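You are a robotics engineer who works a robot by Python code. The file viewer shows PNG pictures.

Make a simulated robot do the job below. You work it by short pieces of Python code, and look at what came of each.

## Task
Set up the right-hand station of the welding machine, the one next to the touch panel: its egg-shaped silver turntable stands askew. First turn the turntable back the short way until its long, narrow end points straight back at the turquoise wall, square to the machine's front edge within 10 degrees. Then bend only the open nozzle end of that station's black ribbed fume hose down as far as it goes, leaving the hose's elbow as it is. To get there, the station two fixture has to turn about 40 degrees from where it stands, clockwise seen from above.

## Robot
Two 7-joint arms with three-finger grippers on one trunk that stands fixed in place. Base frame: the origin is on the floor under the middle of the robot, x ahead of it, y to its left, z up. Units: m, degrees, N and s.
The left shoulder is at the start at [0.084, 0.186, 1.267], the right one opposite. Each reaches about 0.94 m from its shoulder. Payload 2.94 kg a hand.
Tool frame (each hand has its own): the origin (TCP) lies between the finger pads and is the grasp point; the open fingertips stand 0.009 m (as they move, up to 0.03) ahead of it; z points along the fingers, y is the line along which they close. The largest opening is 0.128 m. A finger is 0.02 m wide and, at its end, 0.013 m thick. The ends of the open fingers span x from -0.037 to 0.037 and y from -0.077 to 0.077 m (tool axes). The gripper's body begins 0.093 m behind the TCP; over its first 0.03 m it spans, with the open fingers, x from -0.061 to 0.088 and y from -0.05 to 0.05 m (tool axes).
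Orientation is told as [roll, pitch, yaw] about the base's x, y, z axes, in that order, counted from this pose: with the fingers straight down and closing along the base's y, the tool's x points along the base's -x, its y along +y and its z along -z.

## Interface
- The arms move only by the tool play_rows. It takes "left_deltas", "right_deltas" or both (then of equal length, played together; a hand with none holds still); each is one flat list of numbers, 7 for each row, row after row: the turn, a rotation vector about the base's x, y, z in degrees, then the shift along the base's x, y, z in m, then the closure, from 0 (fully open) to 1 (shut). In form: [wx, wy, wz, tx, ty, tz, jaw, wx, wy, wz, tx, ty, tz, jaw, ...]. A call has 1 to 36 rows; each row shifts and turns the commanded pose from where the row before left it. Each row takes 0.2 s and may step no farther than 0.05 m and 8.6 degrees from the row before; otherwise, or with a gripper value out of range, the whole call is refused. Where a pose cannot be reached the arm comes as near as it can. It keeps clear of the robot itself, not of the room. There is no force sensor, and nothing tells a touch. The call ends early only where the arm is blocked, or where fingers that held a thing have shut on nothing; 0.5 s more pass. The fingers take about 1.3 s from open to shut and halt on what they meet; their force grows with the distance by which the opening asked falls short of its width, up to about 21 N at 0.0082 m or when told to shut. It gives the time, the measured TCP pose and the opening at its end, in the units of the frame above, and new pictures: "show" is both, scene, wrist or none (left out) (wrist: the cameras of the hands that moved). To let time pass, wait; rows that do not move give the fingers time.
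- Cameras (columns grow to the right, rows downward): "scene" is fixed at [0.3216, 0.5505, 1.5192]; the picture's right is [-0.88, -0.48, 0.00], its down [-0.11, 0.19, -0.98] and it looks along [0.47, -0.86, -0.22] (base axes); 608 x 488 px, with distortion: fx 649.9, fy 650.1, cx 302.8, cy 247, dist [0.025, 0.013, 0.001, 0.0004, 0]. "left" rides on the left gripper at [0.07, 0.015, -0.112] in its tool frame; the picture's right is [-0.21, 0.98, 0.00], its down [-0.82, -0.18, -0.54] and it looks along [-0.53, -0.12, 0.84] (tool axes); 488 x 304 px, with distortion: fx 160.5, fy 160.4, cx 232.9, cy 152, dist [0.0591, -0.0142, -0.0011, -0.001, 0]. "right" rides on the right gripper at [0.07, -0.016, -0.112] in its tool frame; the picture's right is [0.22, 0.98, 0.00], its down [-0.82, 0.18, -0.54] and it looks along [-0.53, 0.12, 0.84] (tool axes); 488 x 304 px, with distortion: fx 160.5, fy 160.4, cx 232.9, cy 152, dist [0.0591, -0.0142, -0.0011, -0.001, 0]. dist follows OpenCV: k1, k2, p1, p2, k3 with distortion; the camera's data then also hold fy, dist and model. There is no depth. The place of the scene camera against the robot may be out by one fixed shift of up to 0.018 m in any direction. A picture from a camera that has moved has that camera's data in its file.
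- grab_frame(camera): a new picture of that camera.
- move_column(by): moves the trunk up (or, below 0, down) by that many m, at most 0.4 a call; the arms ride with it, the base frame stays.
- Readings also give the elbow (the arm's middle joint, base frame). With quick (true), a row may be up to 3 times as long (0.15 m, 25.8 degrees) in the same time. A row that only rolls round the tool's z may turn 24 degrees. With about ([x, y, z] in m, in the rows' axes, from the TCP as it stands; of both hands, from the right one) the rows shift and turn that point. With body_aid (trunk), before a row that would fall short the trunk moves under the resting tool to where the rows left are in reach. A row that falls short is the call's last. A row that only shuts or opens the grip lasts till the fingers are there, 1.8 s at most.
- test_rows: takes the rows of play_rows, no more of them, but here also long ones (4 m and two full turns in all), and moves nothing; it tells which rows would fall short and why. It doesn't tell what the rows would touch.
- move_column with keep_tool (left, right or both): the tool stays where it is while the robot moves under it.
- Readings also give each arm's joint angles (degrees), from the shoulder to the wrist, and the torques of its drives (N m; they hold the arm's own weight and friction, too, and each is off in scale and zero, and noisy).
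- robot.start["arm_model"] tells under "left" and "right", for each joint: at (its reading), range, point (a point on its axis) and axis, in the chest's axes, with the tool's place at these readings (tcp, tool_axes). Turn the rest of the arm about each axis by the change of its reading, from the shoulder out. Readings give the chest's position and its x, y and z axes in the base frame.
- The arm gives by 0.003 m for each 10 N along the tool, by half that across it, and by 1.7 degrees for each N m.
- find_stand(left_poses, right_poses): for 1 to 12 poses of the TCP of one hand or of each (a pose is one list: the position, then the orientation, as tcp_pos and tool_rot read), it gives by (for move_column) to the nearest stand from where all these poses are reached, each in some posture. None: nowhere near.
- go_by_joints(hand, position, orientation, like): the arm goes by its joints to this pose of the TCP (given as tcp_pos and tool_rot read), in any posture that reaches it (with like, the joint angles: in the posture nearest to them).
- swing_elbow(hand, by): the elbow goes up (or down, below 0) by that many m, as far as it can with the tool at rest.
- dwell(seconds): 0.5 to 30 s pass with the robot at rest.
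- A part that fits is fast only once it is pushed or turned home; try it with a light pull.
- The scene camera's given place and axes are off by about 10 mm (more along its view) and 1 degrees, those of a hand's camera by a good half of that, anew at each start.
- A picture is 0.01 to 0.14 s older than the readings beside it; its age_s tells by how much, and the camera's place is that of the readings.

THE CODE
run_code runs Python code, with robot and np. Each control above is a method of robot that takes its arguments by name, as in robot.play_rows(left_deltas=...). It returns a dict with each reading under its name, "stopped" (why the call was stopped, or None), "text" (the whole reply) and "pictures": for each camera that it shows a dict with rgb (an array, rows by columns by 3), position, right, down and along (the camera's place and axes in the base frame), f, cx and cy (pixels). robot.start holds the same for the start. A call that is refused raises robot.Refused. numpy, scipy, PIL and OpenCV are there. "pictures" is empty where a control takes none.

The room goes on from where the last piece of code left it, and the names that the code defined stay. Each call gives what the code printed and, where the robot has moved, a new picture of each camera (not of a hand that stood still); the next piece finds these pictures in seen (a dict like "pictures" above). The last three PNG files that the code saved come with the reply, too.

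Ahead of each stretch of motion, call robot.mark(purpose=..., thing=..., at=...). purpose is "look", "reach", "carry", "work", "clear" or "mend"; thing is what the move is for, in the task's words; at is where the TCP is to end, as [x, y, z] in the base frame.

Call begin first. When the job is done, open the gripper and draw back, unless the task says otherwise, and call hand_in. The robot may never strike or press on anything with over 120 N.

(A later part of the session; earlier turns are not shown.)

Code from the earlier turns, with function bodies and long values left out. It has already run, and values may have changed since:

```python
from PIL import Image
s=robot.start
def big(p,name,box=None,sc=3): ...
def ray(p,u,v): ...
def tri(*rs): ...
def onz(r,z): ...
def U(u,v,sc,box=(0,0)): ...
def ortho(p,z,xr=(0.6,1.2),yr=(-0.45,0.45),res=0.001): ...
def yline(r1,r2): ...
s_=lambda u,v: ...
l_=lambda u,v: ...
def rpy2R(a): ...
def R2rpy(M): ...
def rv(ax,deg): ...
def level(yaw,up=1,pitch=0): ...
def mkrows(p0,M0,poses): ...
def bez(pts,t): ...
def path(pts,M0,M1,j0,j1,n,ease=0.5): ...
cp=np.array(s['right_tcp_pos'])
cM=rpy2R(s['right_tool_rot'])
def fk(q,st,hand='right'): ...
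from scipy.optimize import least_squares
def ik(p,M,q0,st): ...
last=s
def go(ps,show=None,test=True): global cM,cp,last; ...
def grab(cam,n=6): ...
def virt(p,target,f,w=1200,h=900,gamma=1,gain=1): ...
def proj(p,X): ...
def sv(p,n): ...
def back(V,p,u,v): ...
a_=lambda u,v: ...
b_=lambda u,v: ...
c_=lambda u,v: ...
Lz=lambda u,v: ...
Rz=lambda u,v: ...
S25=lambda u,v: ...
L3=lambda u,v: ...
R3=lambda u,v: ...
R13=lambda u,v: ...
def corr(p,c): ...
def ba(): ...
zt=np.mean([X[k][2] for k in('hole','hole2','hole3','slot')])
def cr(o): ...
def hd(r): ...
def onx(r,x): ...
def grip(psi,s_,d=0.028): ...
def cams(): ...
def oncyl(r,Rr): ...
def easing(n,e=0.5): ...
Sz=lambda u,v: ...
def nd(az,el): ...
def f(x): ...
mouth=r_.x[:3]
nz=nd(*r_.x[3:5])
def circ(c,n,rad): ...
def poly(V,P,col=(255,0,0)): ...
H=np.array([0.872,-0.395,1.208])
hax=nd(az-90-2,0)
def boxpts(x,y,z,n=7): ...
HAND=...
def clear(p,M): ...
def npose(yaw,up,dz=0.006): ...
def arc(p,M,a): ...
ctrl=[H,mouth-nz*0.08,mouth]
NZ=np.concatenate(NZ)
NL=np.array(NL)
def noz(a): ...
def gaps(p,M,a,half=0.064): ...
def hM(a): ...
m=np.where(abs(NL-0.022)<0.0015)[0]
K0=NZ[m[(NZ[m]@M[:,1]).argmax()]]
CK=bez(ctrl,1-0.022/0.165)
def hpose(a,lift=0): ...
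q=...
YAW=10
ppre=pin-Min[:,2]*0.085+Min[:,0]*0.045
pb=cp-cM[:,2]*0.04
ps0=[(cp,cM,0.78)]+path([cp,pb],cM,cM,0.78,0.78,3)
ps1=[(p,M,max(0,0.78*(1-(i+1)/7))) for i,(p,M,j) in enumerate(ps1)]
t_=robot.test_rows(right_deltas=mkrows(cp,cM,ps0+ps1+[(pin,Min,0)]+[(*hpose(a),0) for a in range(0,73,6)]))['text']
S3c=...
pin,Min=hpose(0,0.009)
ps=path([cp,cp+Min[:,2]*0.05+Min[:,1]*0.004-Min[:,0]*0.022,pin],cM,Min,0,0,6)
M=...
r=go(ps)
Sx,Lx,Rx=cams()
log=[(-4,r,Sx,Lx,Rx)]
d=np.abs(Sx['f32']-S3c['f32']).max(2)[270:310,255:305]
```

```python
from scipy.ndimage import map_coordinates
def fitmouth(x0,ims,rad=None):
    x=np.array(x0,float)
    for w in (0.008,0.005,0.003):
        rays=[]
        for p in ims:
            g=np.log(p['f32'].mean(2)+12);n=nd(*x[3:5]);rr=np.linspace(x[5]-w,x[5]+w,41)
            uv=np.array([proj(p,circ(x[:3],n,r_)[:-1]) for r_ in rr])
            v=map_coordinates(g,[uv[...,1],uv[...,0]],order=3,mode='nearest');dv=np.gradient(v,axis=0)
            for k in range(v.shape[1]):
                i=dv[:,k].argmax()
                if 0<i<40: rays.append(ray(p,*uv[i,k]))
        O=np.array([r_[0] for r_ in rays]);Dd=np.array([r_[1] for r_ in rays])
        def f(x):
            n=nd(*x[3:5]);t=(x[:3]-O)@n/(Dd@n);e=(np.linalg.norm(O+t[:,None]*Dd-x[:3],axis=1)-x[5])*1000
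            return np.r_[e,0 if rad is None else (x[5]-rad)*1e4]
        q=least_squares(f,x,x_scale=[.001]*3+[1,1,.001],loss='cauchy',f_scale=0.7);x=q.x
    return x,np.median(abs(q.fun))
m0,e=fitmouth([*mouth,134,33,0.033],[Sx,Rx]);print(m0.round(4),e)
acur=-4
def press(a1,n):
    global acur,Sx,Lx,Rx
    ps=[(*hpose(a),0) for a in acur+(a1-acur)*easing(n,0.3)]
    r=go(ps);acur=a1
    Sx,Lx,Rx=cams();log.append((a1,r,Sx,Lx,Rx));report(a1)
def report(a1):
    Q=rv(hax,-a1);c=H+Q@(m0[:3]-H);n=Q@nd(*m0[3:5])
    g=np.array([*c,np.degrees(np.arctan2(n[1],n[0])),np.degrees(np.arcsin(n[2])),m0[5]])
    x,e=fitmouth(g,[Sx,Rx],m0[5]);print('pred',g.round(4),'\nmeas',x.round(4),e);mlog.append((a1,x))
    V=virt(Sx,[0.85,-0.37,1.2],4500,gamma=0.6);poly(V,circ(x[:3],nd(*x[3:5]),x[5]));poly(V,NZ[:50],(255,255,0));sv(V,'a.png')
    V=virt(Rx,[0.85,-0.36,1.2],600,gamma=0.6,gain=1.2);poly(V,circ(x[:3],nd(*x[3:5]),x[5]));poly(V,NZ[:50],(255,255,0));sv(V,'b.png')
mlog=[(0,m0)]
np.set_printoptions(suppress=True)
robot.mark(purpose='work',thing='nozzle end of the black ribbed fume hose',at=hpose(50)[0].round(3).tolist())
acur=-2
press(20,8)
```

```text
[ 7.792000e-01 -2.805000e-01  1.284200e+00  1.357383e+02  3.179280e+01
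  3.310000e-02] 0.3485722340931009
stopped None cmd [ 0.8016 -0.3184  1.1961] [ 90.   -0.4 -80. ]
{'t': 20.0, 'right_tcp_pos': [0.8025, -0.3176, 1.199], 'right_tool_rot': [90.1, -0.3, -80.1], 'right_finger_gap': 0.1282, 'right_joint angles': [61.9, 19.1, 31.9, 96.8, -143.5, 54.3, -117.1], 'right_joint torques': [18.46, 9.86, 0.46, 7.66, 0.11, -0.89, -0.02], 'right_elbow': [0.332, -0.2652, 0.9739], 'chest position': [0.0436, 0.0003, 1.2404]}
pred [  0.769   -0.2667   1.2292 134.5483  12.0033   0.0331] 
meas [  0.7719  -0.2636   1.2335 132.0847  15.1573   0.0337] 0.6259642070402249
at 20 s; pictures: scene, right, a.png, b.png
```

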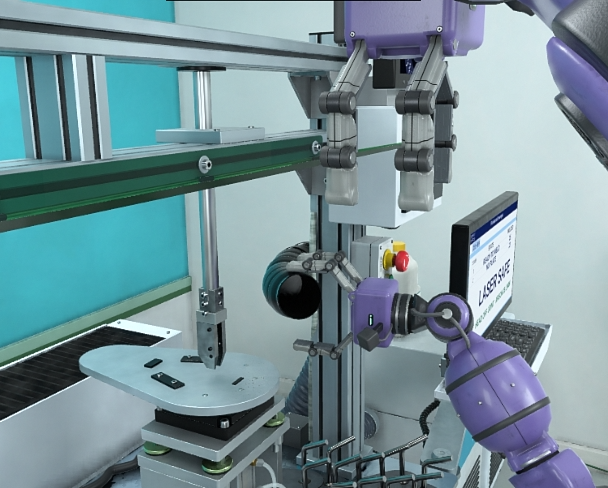

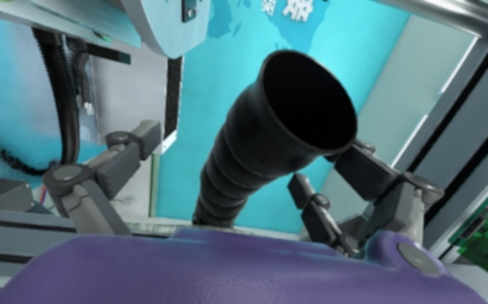

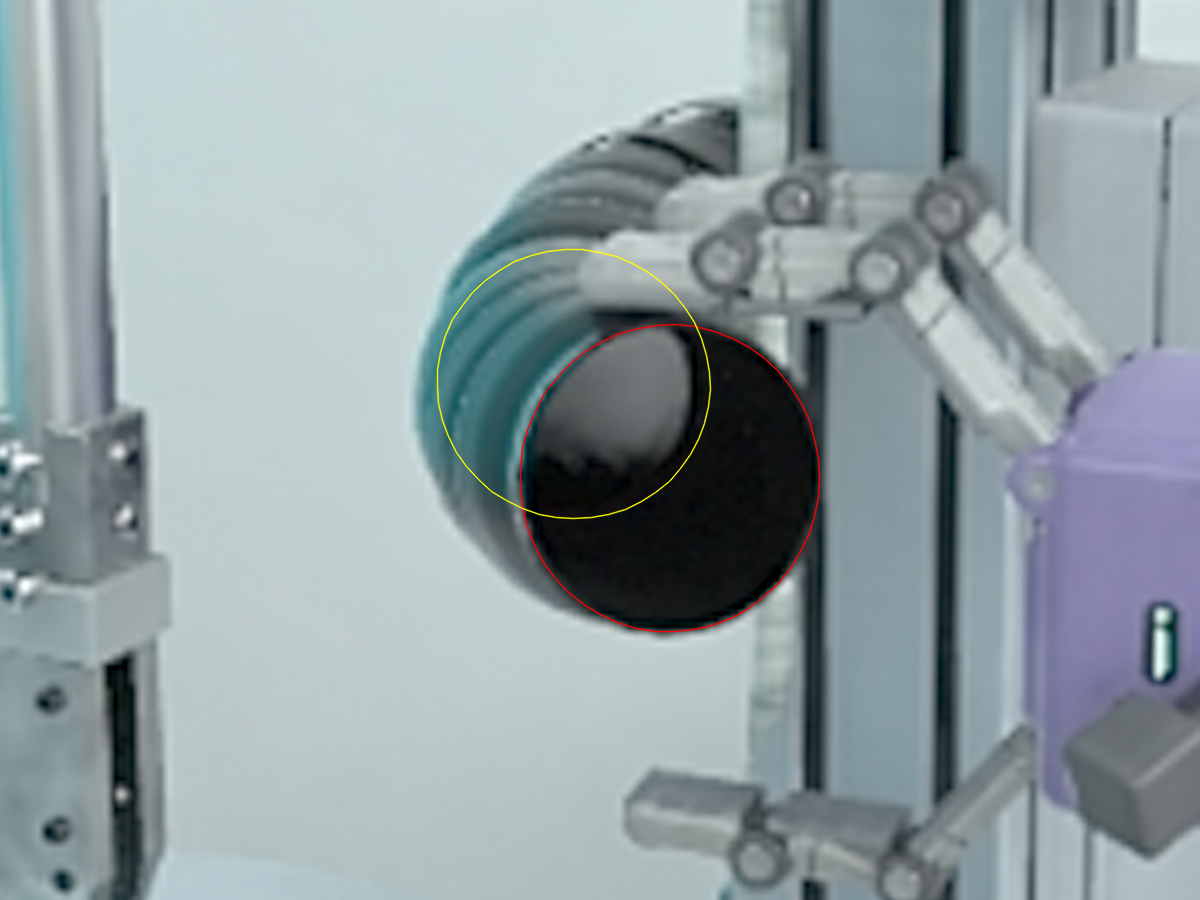

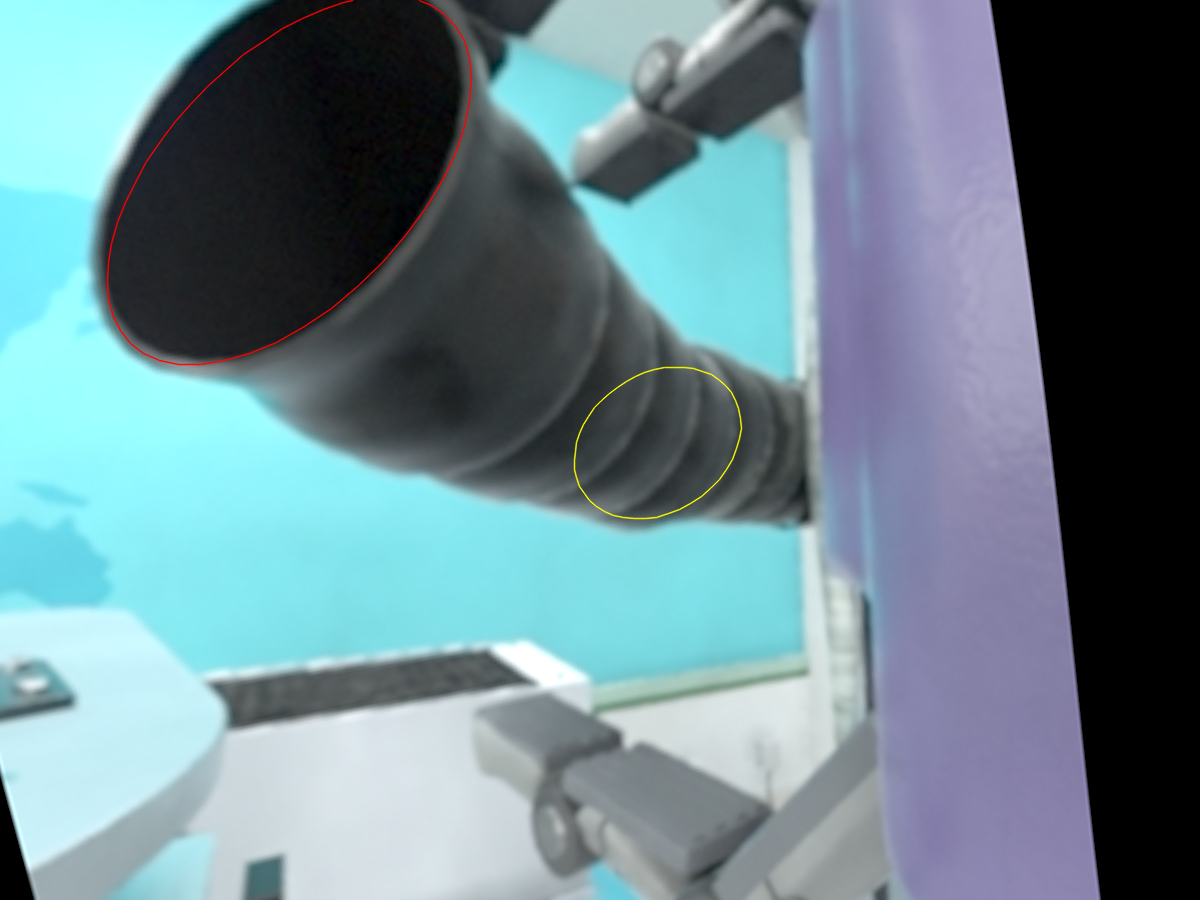

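```python
def axes(q,st):
    m=s['arm_model']['right'];T=np.eye(3);o=[]
    for a,at,ax in zip(q,m['at'],m['axis']):
        o.append(T@ax);T=T@rv(ax,a-at)
    return np.array(o)@np.array(st['chest axes'])
free=[([37.6,145.4,26.4,90.6,-28.0,115.2,-145.6],[6.08,8.43,4.95,-6.32,0.13,-0.16,0.04]),
([35.3,36.6,30.3,133.5,-126.7,60.0,-89.4],[11.75,12.46,4.85,5.18,-0.04,-1.77,0.07]),
([52.8,36.4,18.1,80.9,-81.4,61.2,-148.7],[19.51,14.33,5.44,9.25,1.4,-1.16,0.07]),
([45.8,-3.0,18.0,118.4,-162.8,49.4,-110.7],[17.68,2.05,-2.01,9.02,0.68,-1.85,0.02]),
([63.7,12.9,37.2,115.7,-149.5,72.2,-95.1],[19.49,8.14,-2.09,7.22,0.7,-1.81,0.01]),
([69.7,17.3,37.4,94.9,-146.5,60.8,-102.9],[22.76,10.2,-1.97,8.95,0.82,-1.68,0.03])]
def lev(q):
    p,M,pts=fk(q,s);A=axes(q,s);return A[4:6]@np.cross(M[:,2],[0,0,1.])
Lv=np.array([lev(q) for q,t in free]);Tq=np.array([t[4:6] for q,t in free])
co=[np.polyfit(Lv[:,i],Tq[:,i],1) for i in(0,1)];print(co,[(np.polyval(co[i],Lv[:,i])-Tq[:,i]).round(2) for i in(0,1)])
def load(r):
    q=r['right_joint angles'];l=lev(q);dt=np.array(r['right_joint torques'][4:6])-[np.polyval(co[i],l[i]) for i in(0,1)]
    p,M,pts=fk(q,s);A=axes(q,s);K=p+M@[.034,.064,-.01]
    J=np.cross(A[4:6],K-pts[5])@M[:,:2]
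    return np.linalg.solve(J,-dt).round(1)
print(load(log[0][1]),load(log[1][1]))
Sref=log[1][2]
def edge(p):
    g=p['rgb'].astype(float).mean(2);o=[]
    for u in range(288,307):
        c=g[236:254,u];th=c[:3].mean()*0.65;i=np.argmax(c<th);o.append(236+i-1+(c[i-1]-th)/(c[i-1]-c[i]))
    o2=[]
    for v in range(252,261):
        c=g[v,258:290];th=c[:3].mean()*0.65;i=np.argmax(c<th);o2.append(258+i-1+(c[i-1]-th)/(c[i-1]-c[i]))
    return np.array([np.mean(o),np.mean(o2)])
e0=edge(Sref);print(e0,edge(grab('scene',1))-e0)
big(Sref,'a.png',(250,230,330,330),10)
big(log[0][2],'b.png',(250,230,330,330),10)
```

```text
[array([1.78182005, 0.07533827]), array([ 1.70677356, -0.19735102])] [array([-0.05,  0.1 ,  0.  , -0.12,  0.03,  0.05]), array([-0.04, -0.13,  0.06,  0.06,  0.04,  0.01])]
[0.3 0. ] [1.  4.6]
[243.95533238 276.46901503] [-0.00353061  0.00098596]
at 20 s; pictures: a.png, b.png
```

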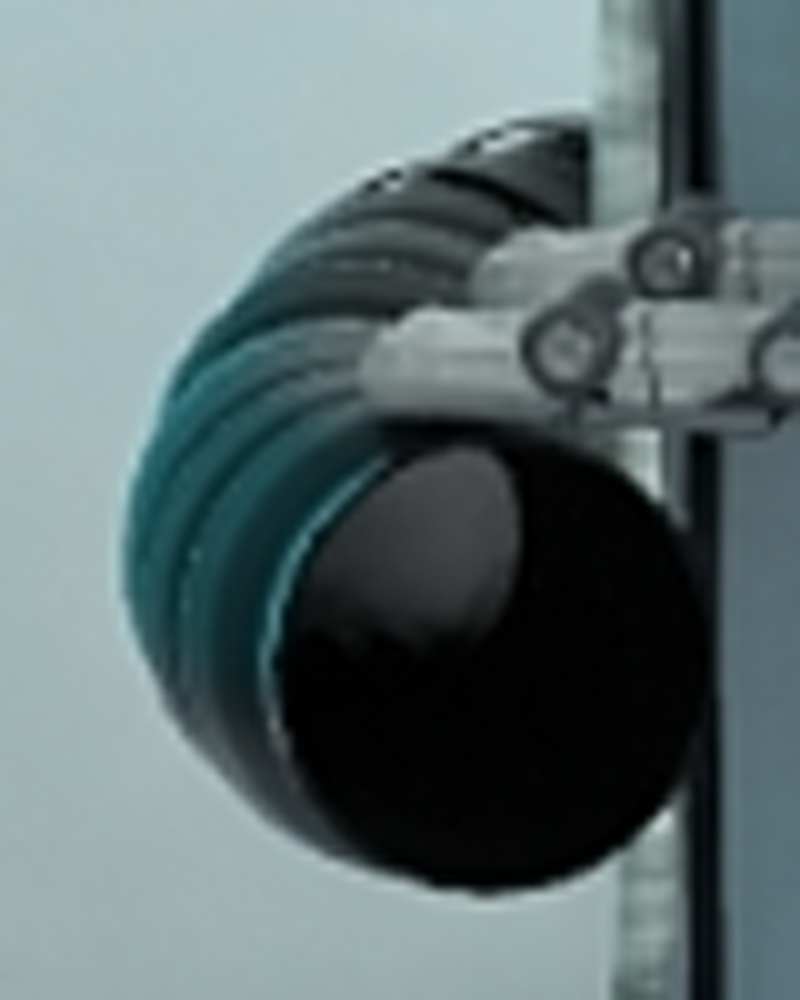

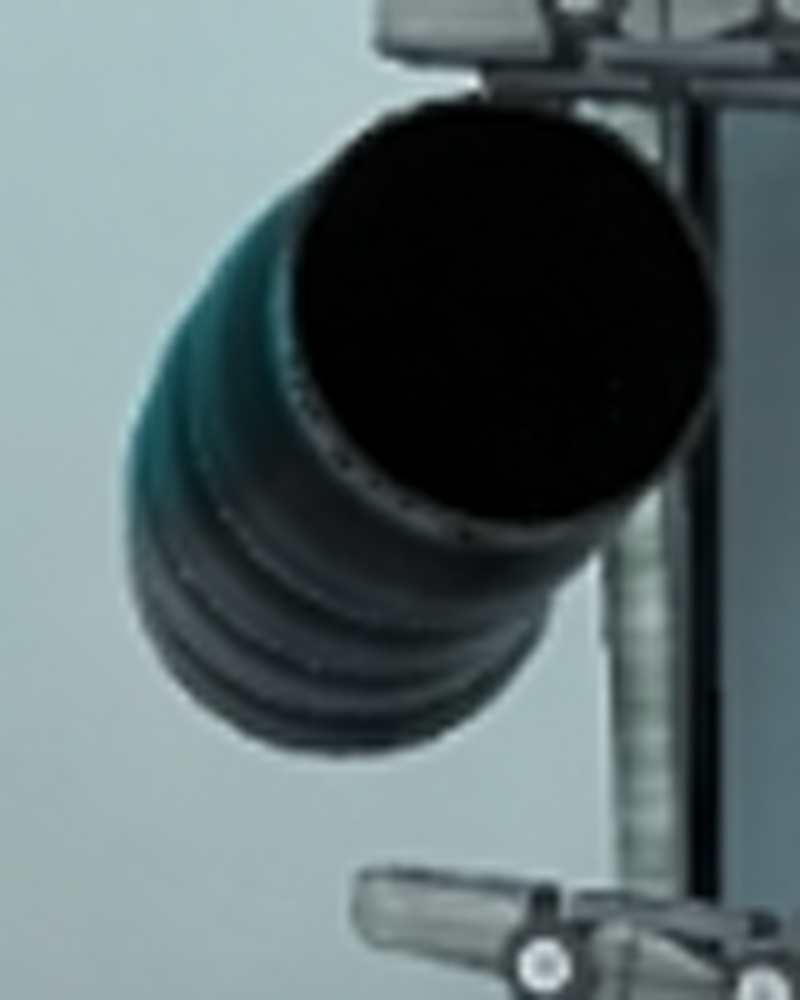

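```python
pold=hpose(20)[0];hax=nd(25,0);off=pold-hpose(20)[0];print(off)
def bottom(p):
    g=p['rgb'].astype(float).mean(2);o=[]
    for u in range(292,303):
        c=g[300:385,u];i=np.where(c<25)[0];o.append(300+i.max() if len(i) else np.nan)
    return np.mean(o)
def feel(amax,step=3.5,fmax=8.5):
    global acur,cp,cM,last,Sx,Lx,Rx
    while acur<amax-0.1:
        a=acur+step;p,M=hpose(a);p=p+off
        r=robot.play_rows(right_deltas=mkrows(cp,cM,[(p,M,0)]),show='scene');cp,cM,last,acur=p,M,r,a
        F=load(r);de=edge(r['pictures']['scene'])-e0
        print(a,r['t'],r['stopped'],'F',F,'edge',de.round(2),'bot',bottom(r['pictures']['scene']).round(1),'dev',(np.array(r['right_tcp_pos'])-p).round(4),r['right_joint torques'])
        if r['stopped'] or F[1]>fmax or abs(de).max()>0.6: break
    Sx,Lx,Rx=cams();log.append((acur,r,Sx,Lx,Rx));report(acur-2)
feel(48)
```

```text
[-0.00270445 -0.00125156 -0.00104816]
23.5 20.5 None F [1.  4.4] edge [-0.   -0.01] bot 323.7 dev [0.0009 0.0013 0.0034] [17.99, 9.69, 0.83, 7.54, 0.1, -0.97, -0.09]
27.0 21.1 None F [0.7 5.2] edge [-0.   -0.02] bot 329.9 dev [-0.0007  0.0018  0.0036] [18.34, 10.57, 0.75, 7.44, -0.01, -0.82, -0.05]
30.5 21.7 None F [0.3 4.5] edge [ 0.01 -0.  ] bot 334.9 dev [-0.0001  0.0018  0.0043] [17.82, 10.33, 0.65, 7.17, 0.08, -0.95, -0.13]
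34.0 22.1 None F [1.4 4.5] edge [-0.   -0.02] bot 340.0 dev [-0.0007  0.001   0.0047] [18.26, 10.75, 1.42, 6.9, -0.06, -1.14, -0.06]
37.5 22.7 None F [0.1 5.2] edge [-0.   -0.01] bot 345.9 dev [-0.0011  0.0015  0.0035] [17.47, 11.11, 1.89, 7.24, -0.07, -0.87, -0.05]
41.0 23.3 None F [0.5 4.8] edge [0. 0.] bot 350.8 dev [0.0003 0.0006 0.0035] [17.94, 11.46, 2.1, 6.78, -0.09, -1.05, -0.11]
44.5 24.0 None F [-4.2 16.9] edge [0. 0.] bot 350.8 dev [-0.0009  0.0029  0.0131] [10.06, 7.93, 0.68, 2.53, -1.49, 1.61, -0.77]
pred [  0.7733  -0.2679   1.1675 132.719   -8.545    0.0331] 
meas [  0.7718  -0.2644   1.1742 133.2702 -10.7172   0.0335] 0.4392658164055485
at 24 s; pictures: scene, right, a.png, b.png
```

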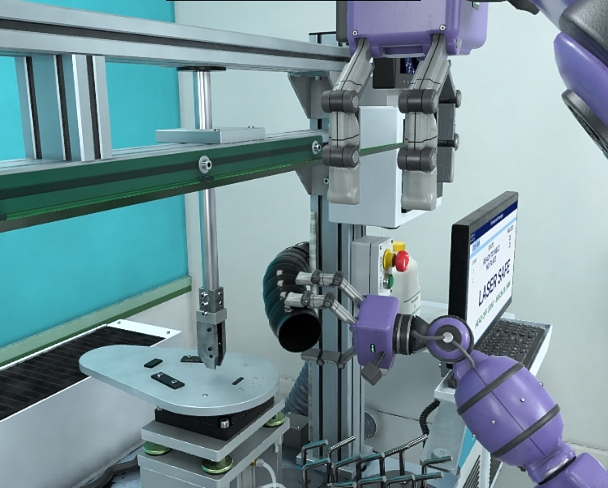

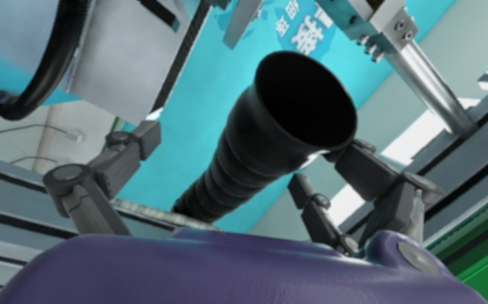

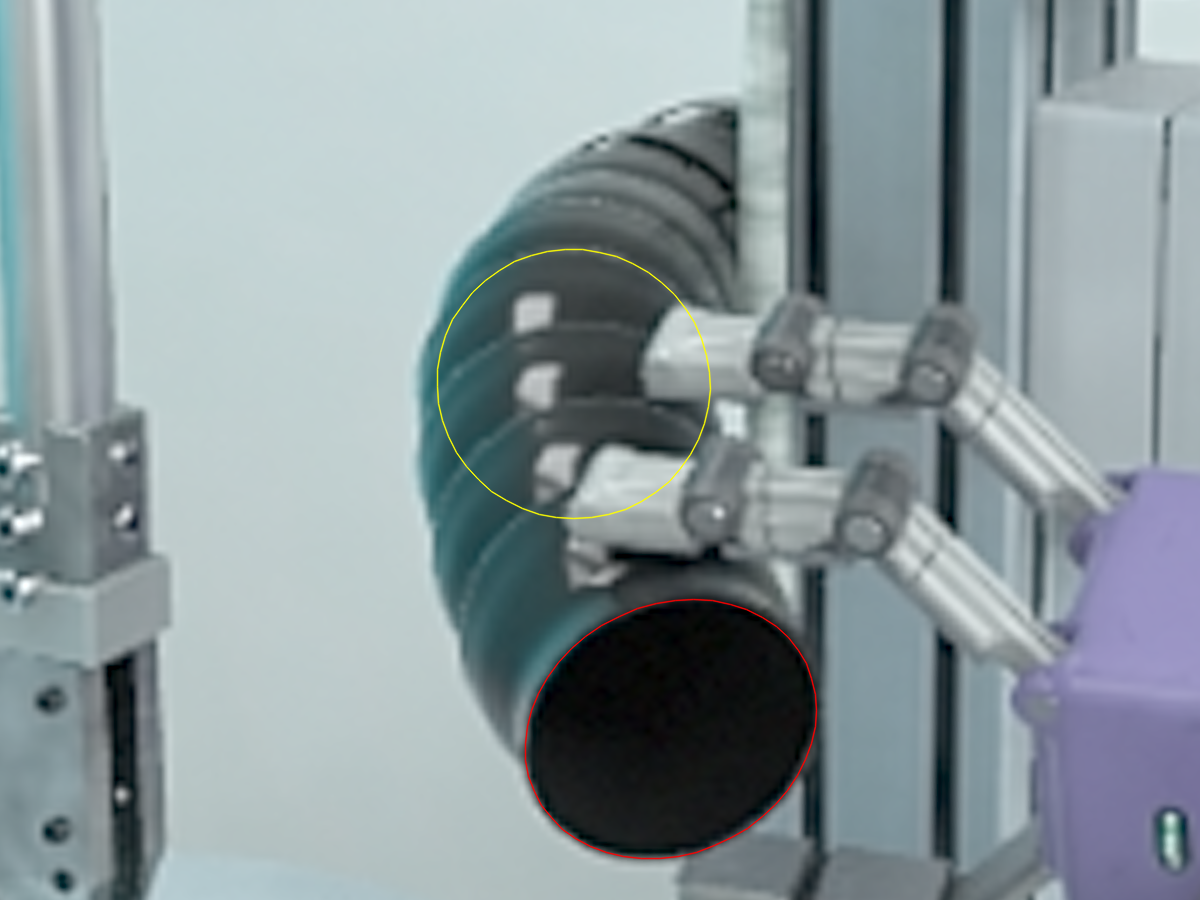

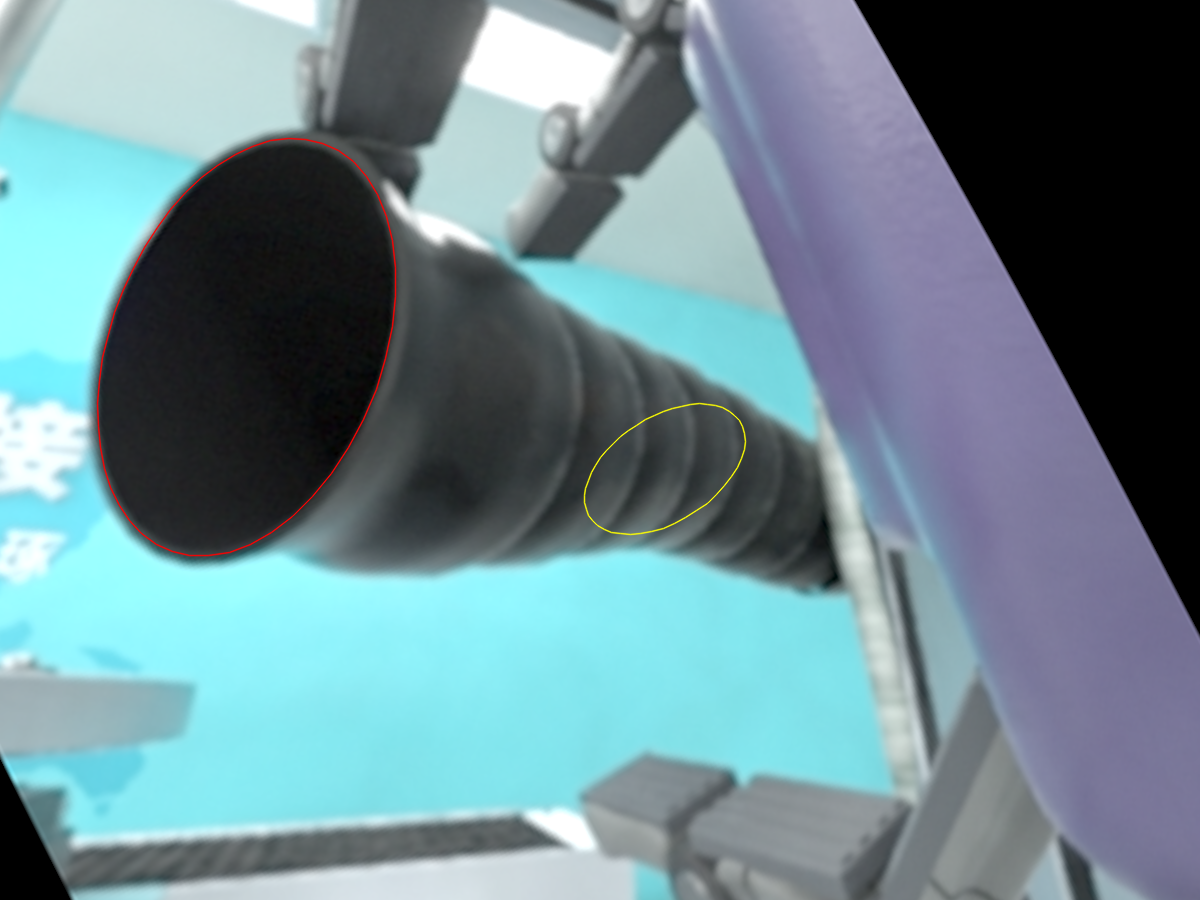

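```python
pl=cp+cM[:,1]*0.03
pe=pl-cM[:,2]*0.2+np.array([0,0.03,0.01]);Me=level(16)@rv([0,0,1],-15)
ps=path([cp,pl],cM,cM,0,0,3,0.2)+path([pl,pl-cM[:,2]*0.1,pe],cM,Me,0,0,9)
for p,M,j in ps: print(p.round(3),str(gaps(p,M,39)).replace('np.float64',''),clear(p,M))
t_=robot.test_rows(right_deltas=mkrows(cp,cM,ps))['text'];print(t_)
if 'every row' in t_:
    robot.mark(purpose='clear',thing='nozzle end of the black ribbed fume hose',at=pe.round(3).tolist())
    r=go(ps)
    Sx,Lx,Rx=cams();report(40)
    print('edge',edge(Sx)-e0,'bot',bottom(Sx))
    Image.fromarray(np.hstack([ortho(p,zt,(0.7,1.14),(-0.33,0.03),0.0006) for p in (Sx,Lx)])).save('c.png')
    # front edge of the machine table, from the first left picture
    a,b=onz(cr(L3(527,320)),0.88),onz(cr(L3(947,224)),0.88);print('front edge',a,b,np.degrees(np.arctan2(-(b-a)[0],(b-a)[1])))
```

```text
[ 0.803 -0.325  1.162] [((-0.0062), (-0.013), (0.011)), ((0.0061), (0.008), (0.073)), ('palm', (0.045))] {'stand': 0.059, 'tt': 0.061}
[ 0.802 -0.321  1.172] [((0.0047), (-0.013), (0.011)), ((0.017), (0.008), (0.073)), ('palm', (0.045))] {'stand': 0.058, 'tt': 0.069}
[ 0.801 -0.318  1.181] [((0.0142), (-0.013), (0.011)), ((0.0265), (0.008), (0.073)), ('palm', (0.045))] {'stand': 0.058, 'tt': 0.067}
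[ 0.787 -0.32   1.181] [((0.0147), (0.002), (0.011)), ((0.0355), (0.005), (0.064)), ('palm', (0.06))] {'stand': 0.06}
[ 0.767 -0.323  1.181] [((0.0186), (0.009), (0.006)), None, ('palm', (0.08))] {'stand': 0.061}
[ 0.743 -0.325  1.182] [None, None, ('palm', (0.105))] {'stand': 0.065}
[ 0.717 -0.327  1.183] [None, None, ('palm', (0.131))] {'panel': 0.068}
[ 0.689 -0.328  1.184] [None, None, ('palm', (0.158))] {'panel': 0.07}
[ 0.663 -0.327  1.186] [None, None, ('palm', (0.184))] {}
[ 0.639 -0.326  1.188] [None, None, ('palm', (0.207))] {}
[ 0.619 -0.324  1.189] [None, None, ('palm', (0.226))] {}
[ 0.604 -0.322  1.191] [None, None, ('palm', (0.24))] {}
every row is in reach
stopped None cmd [ 0.6044 -0.3224  1.1907] [ 90. -15. -74.]
{'t': 26.8, 'right_tcp_pos': [0.6049, -0.321, 1.1915], 'right_tool_rot': [90.1, -15.3, -73.9], 'right_finger_gap': 0.1282, 'right_joint angles': [38.1, 22.8, 38.1, 129.2, -126.7, 65.4, -121.4], 'right_joint torques': [12.93, 10.24, 2.36, 6.55, 0.58, -1.77, 0.04], 'right_elbow': [0.1962, -0.3271, 0.9112], 'chest position': [0.0446, -0.001, 1.2405]}
pred [  0.7727  -0.2664   1.1744 132.621   -6.1629   0.0331] 
meas [  0.7726  -0.2652   1.1733 132.5573 -10.0698   0.0331] 0.3880164814619169
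edge [ 0.00263699 -0.0341543 ] bot 350.8181818181818
front edge [ 0.56918578 -0.19143507  0.88      ] [0.57095751 0.38370619 0.88      ] -0.17649983082179832
at 27 s; pictures: scene, right, a.png, b.png, c.png
```

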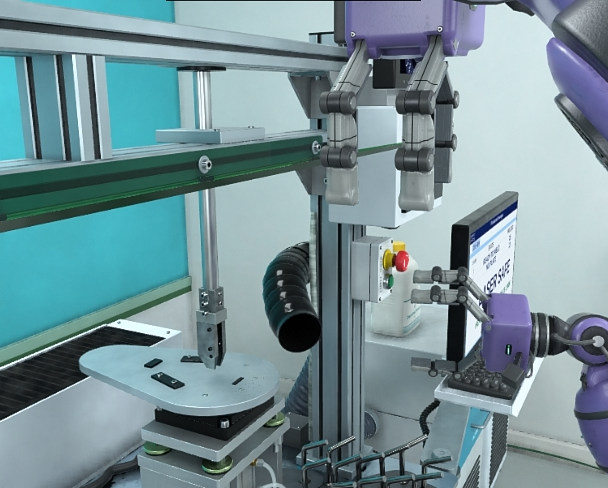

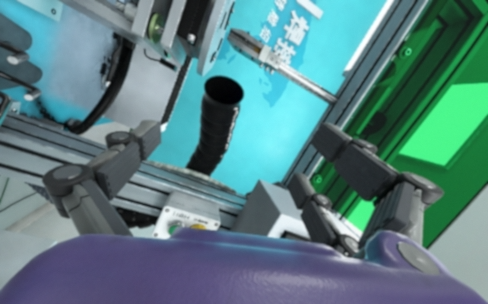

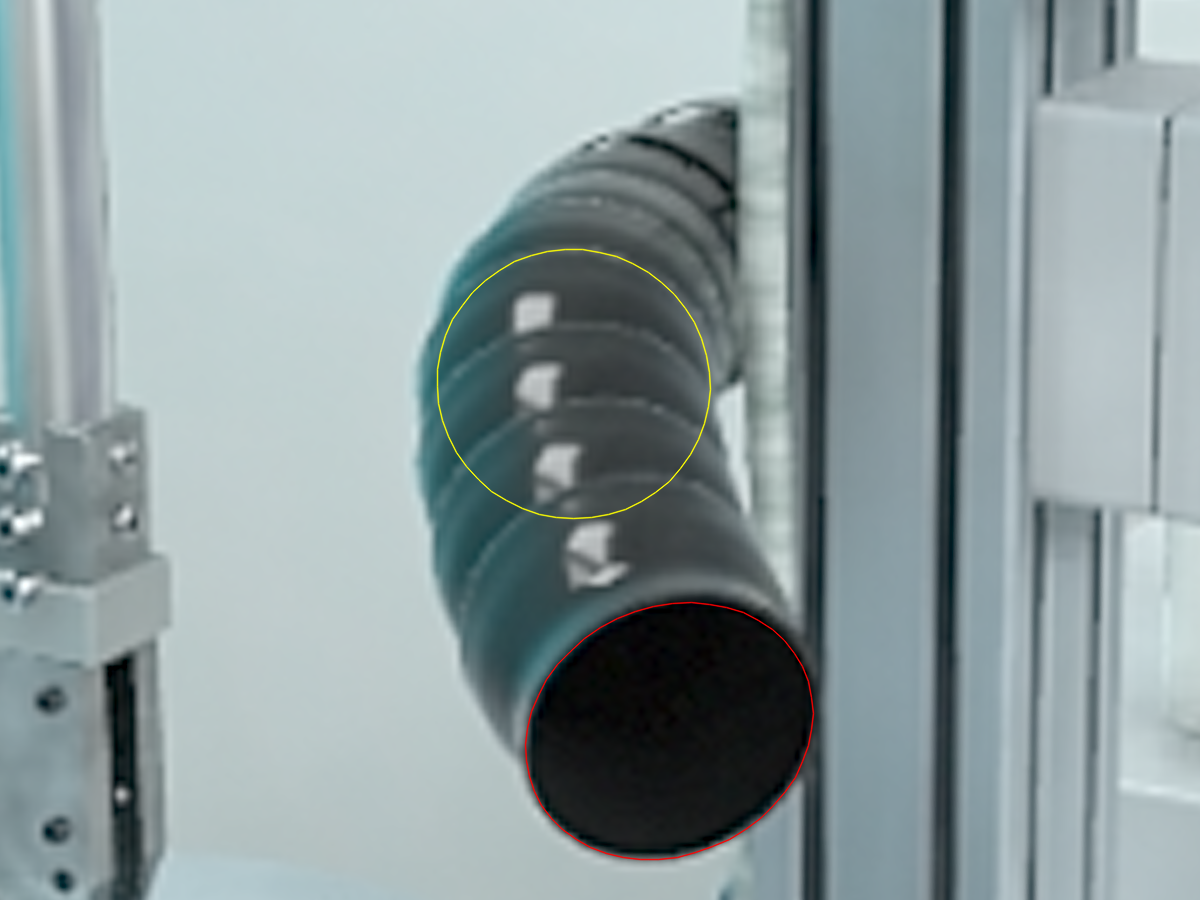

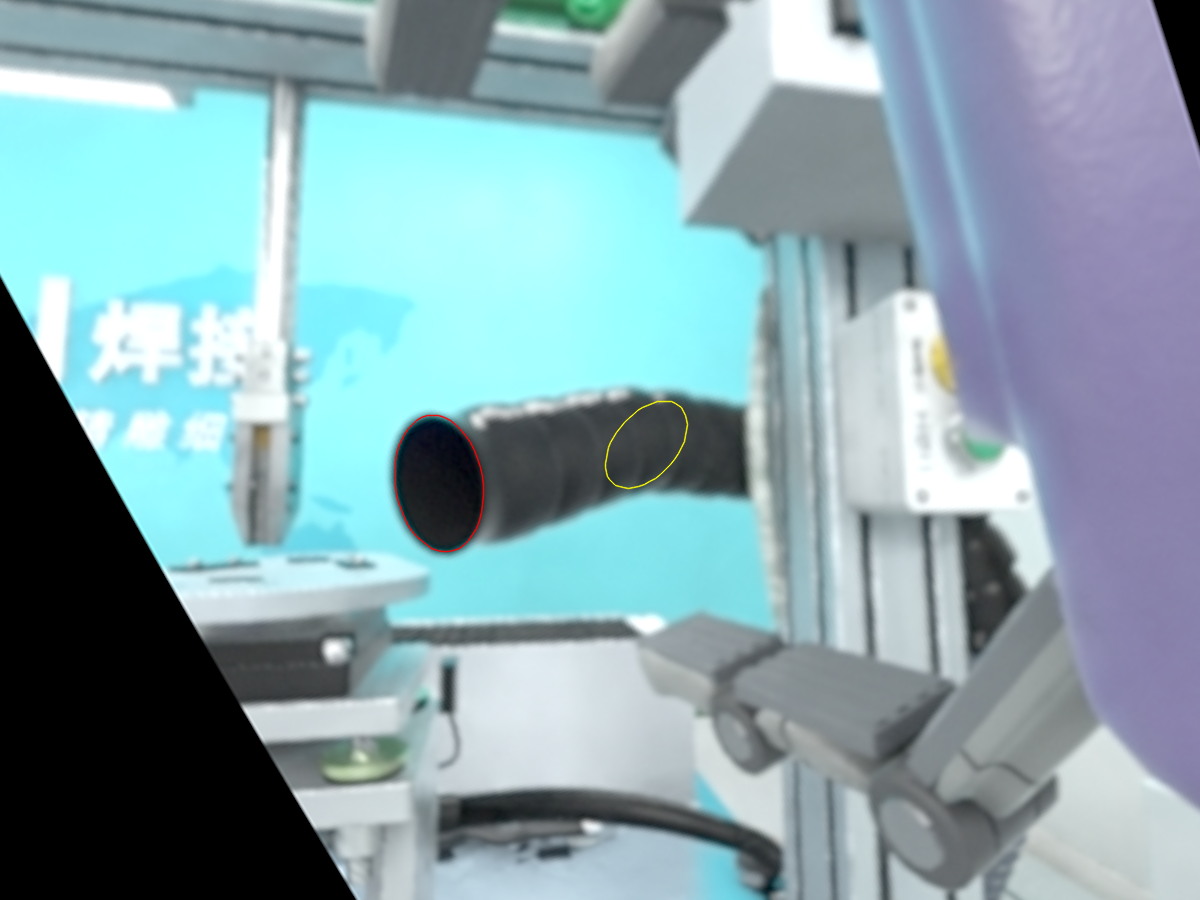

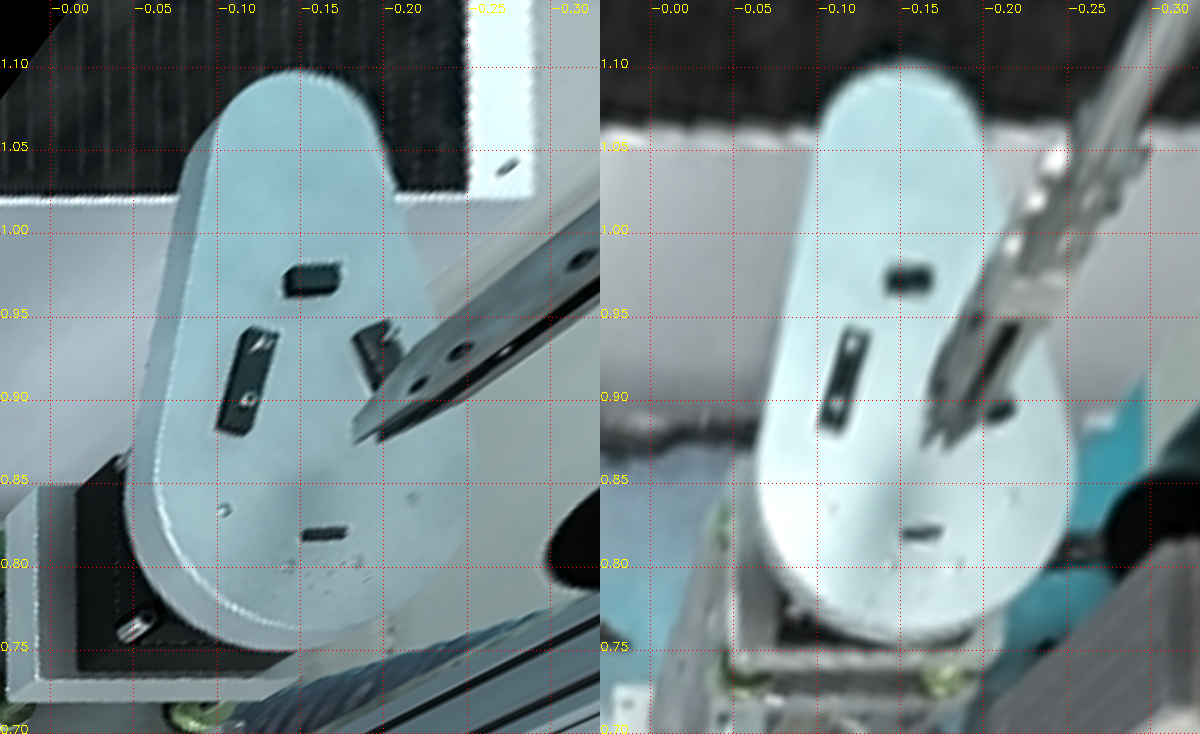

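Request:
hand_in()

```text
Handed in.
```

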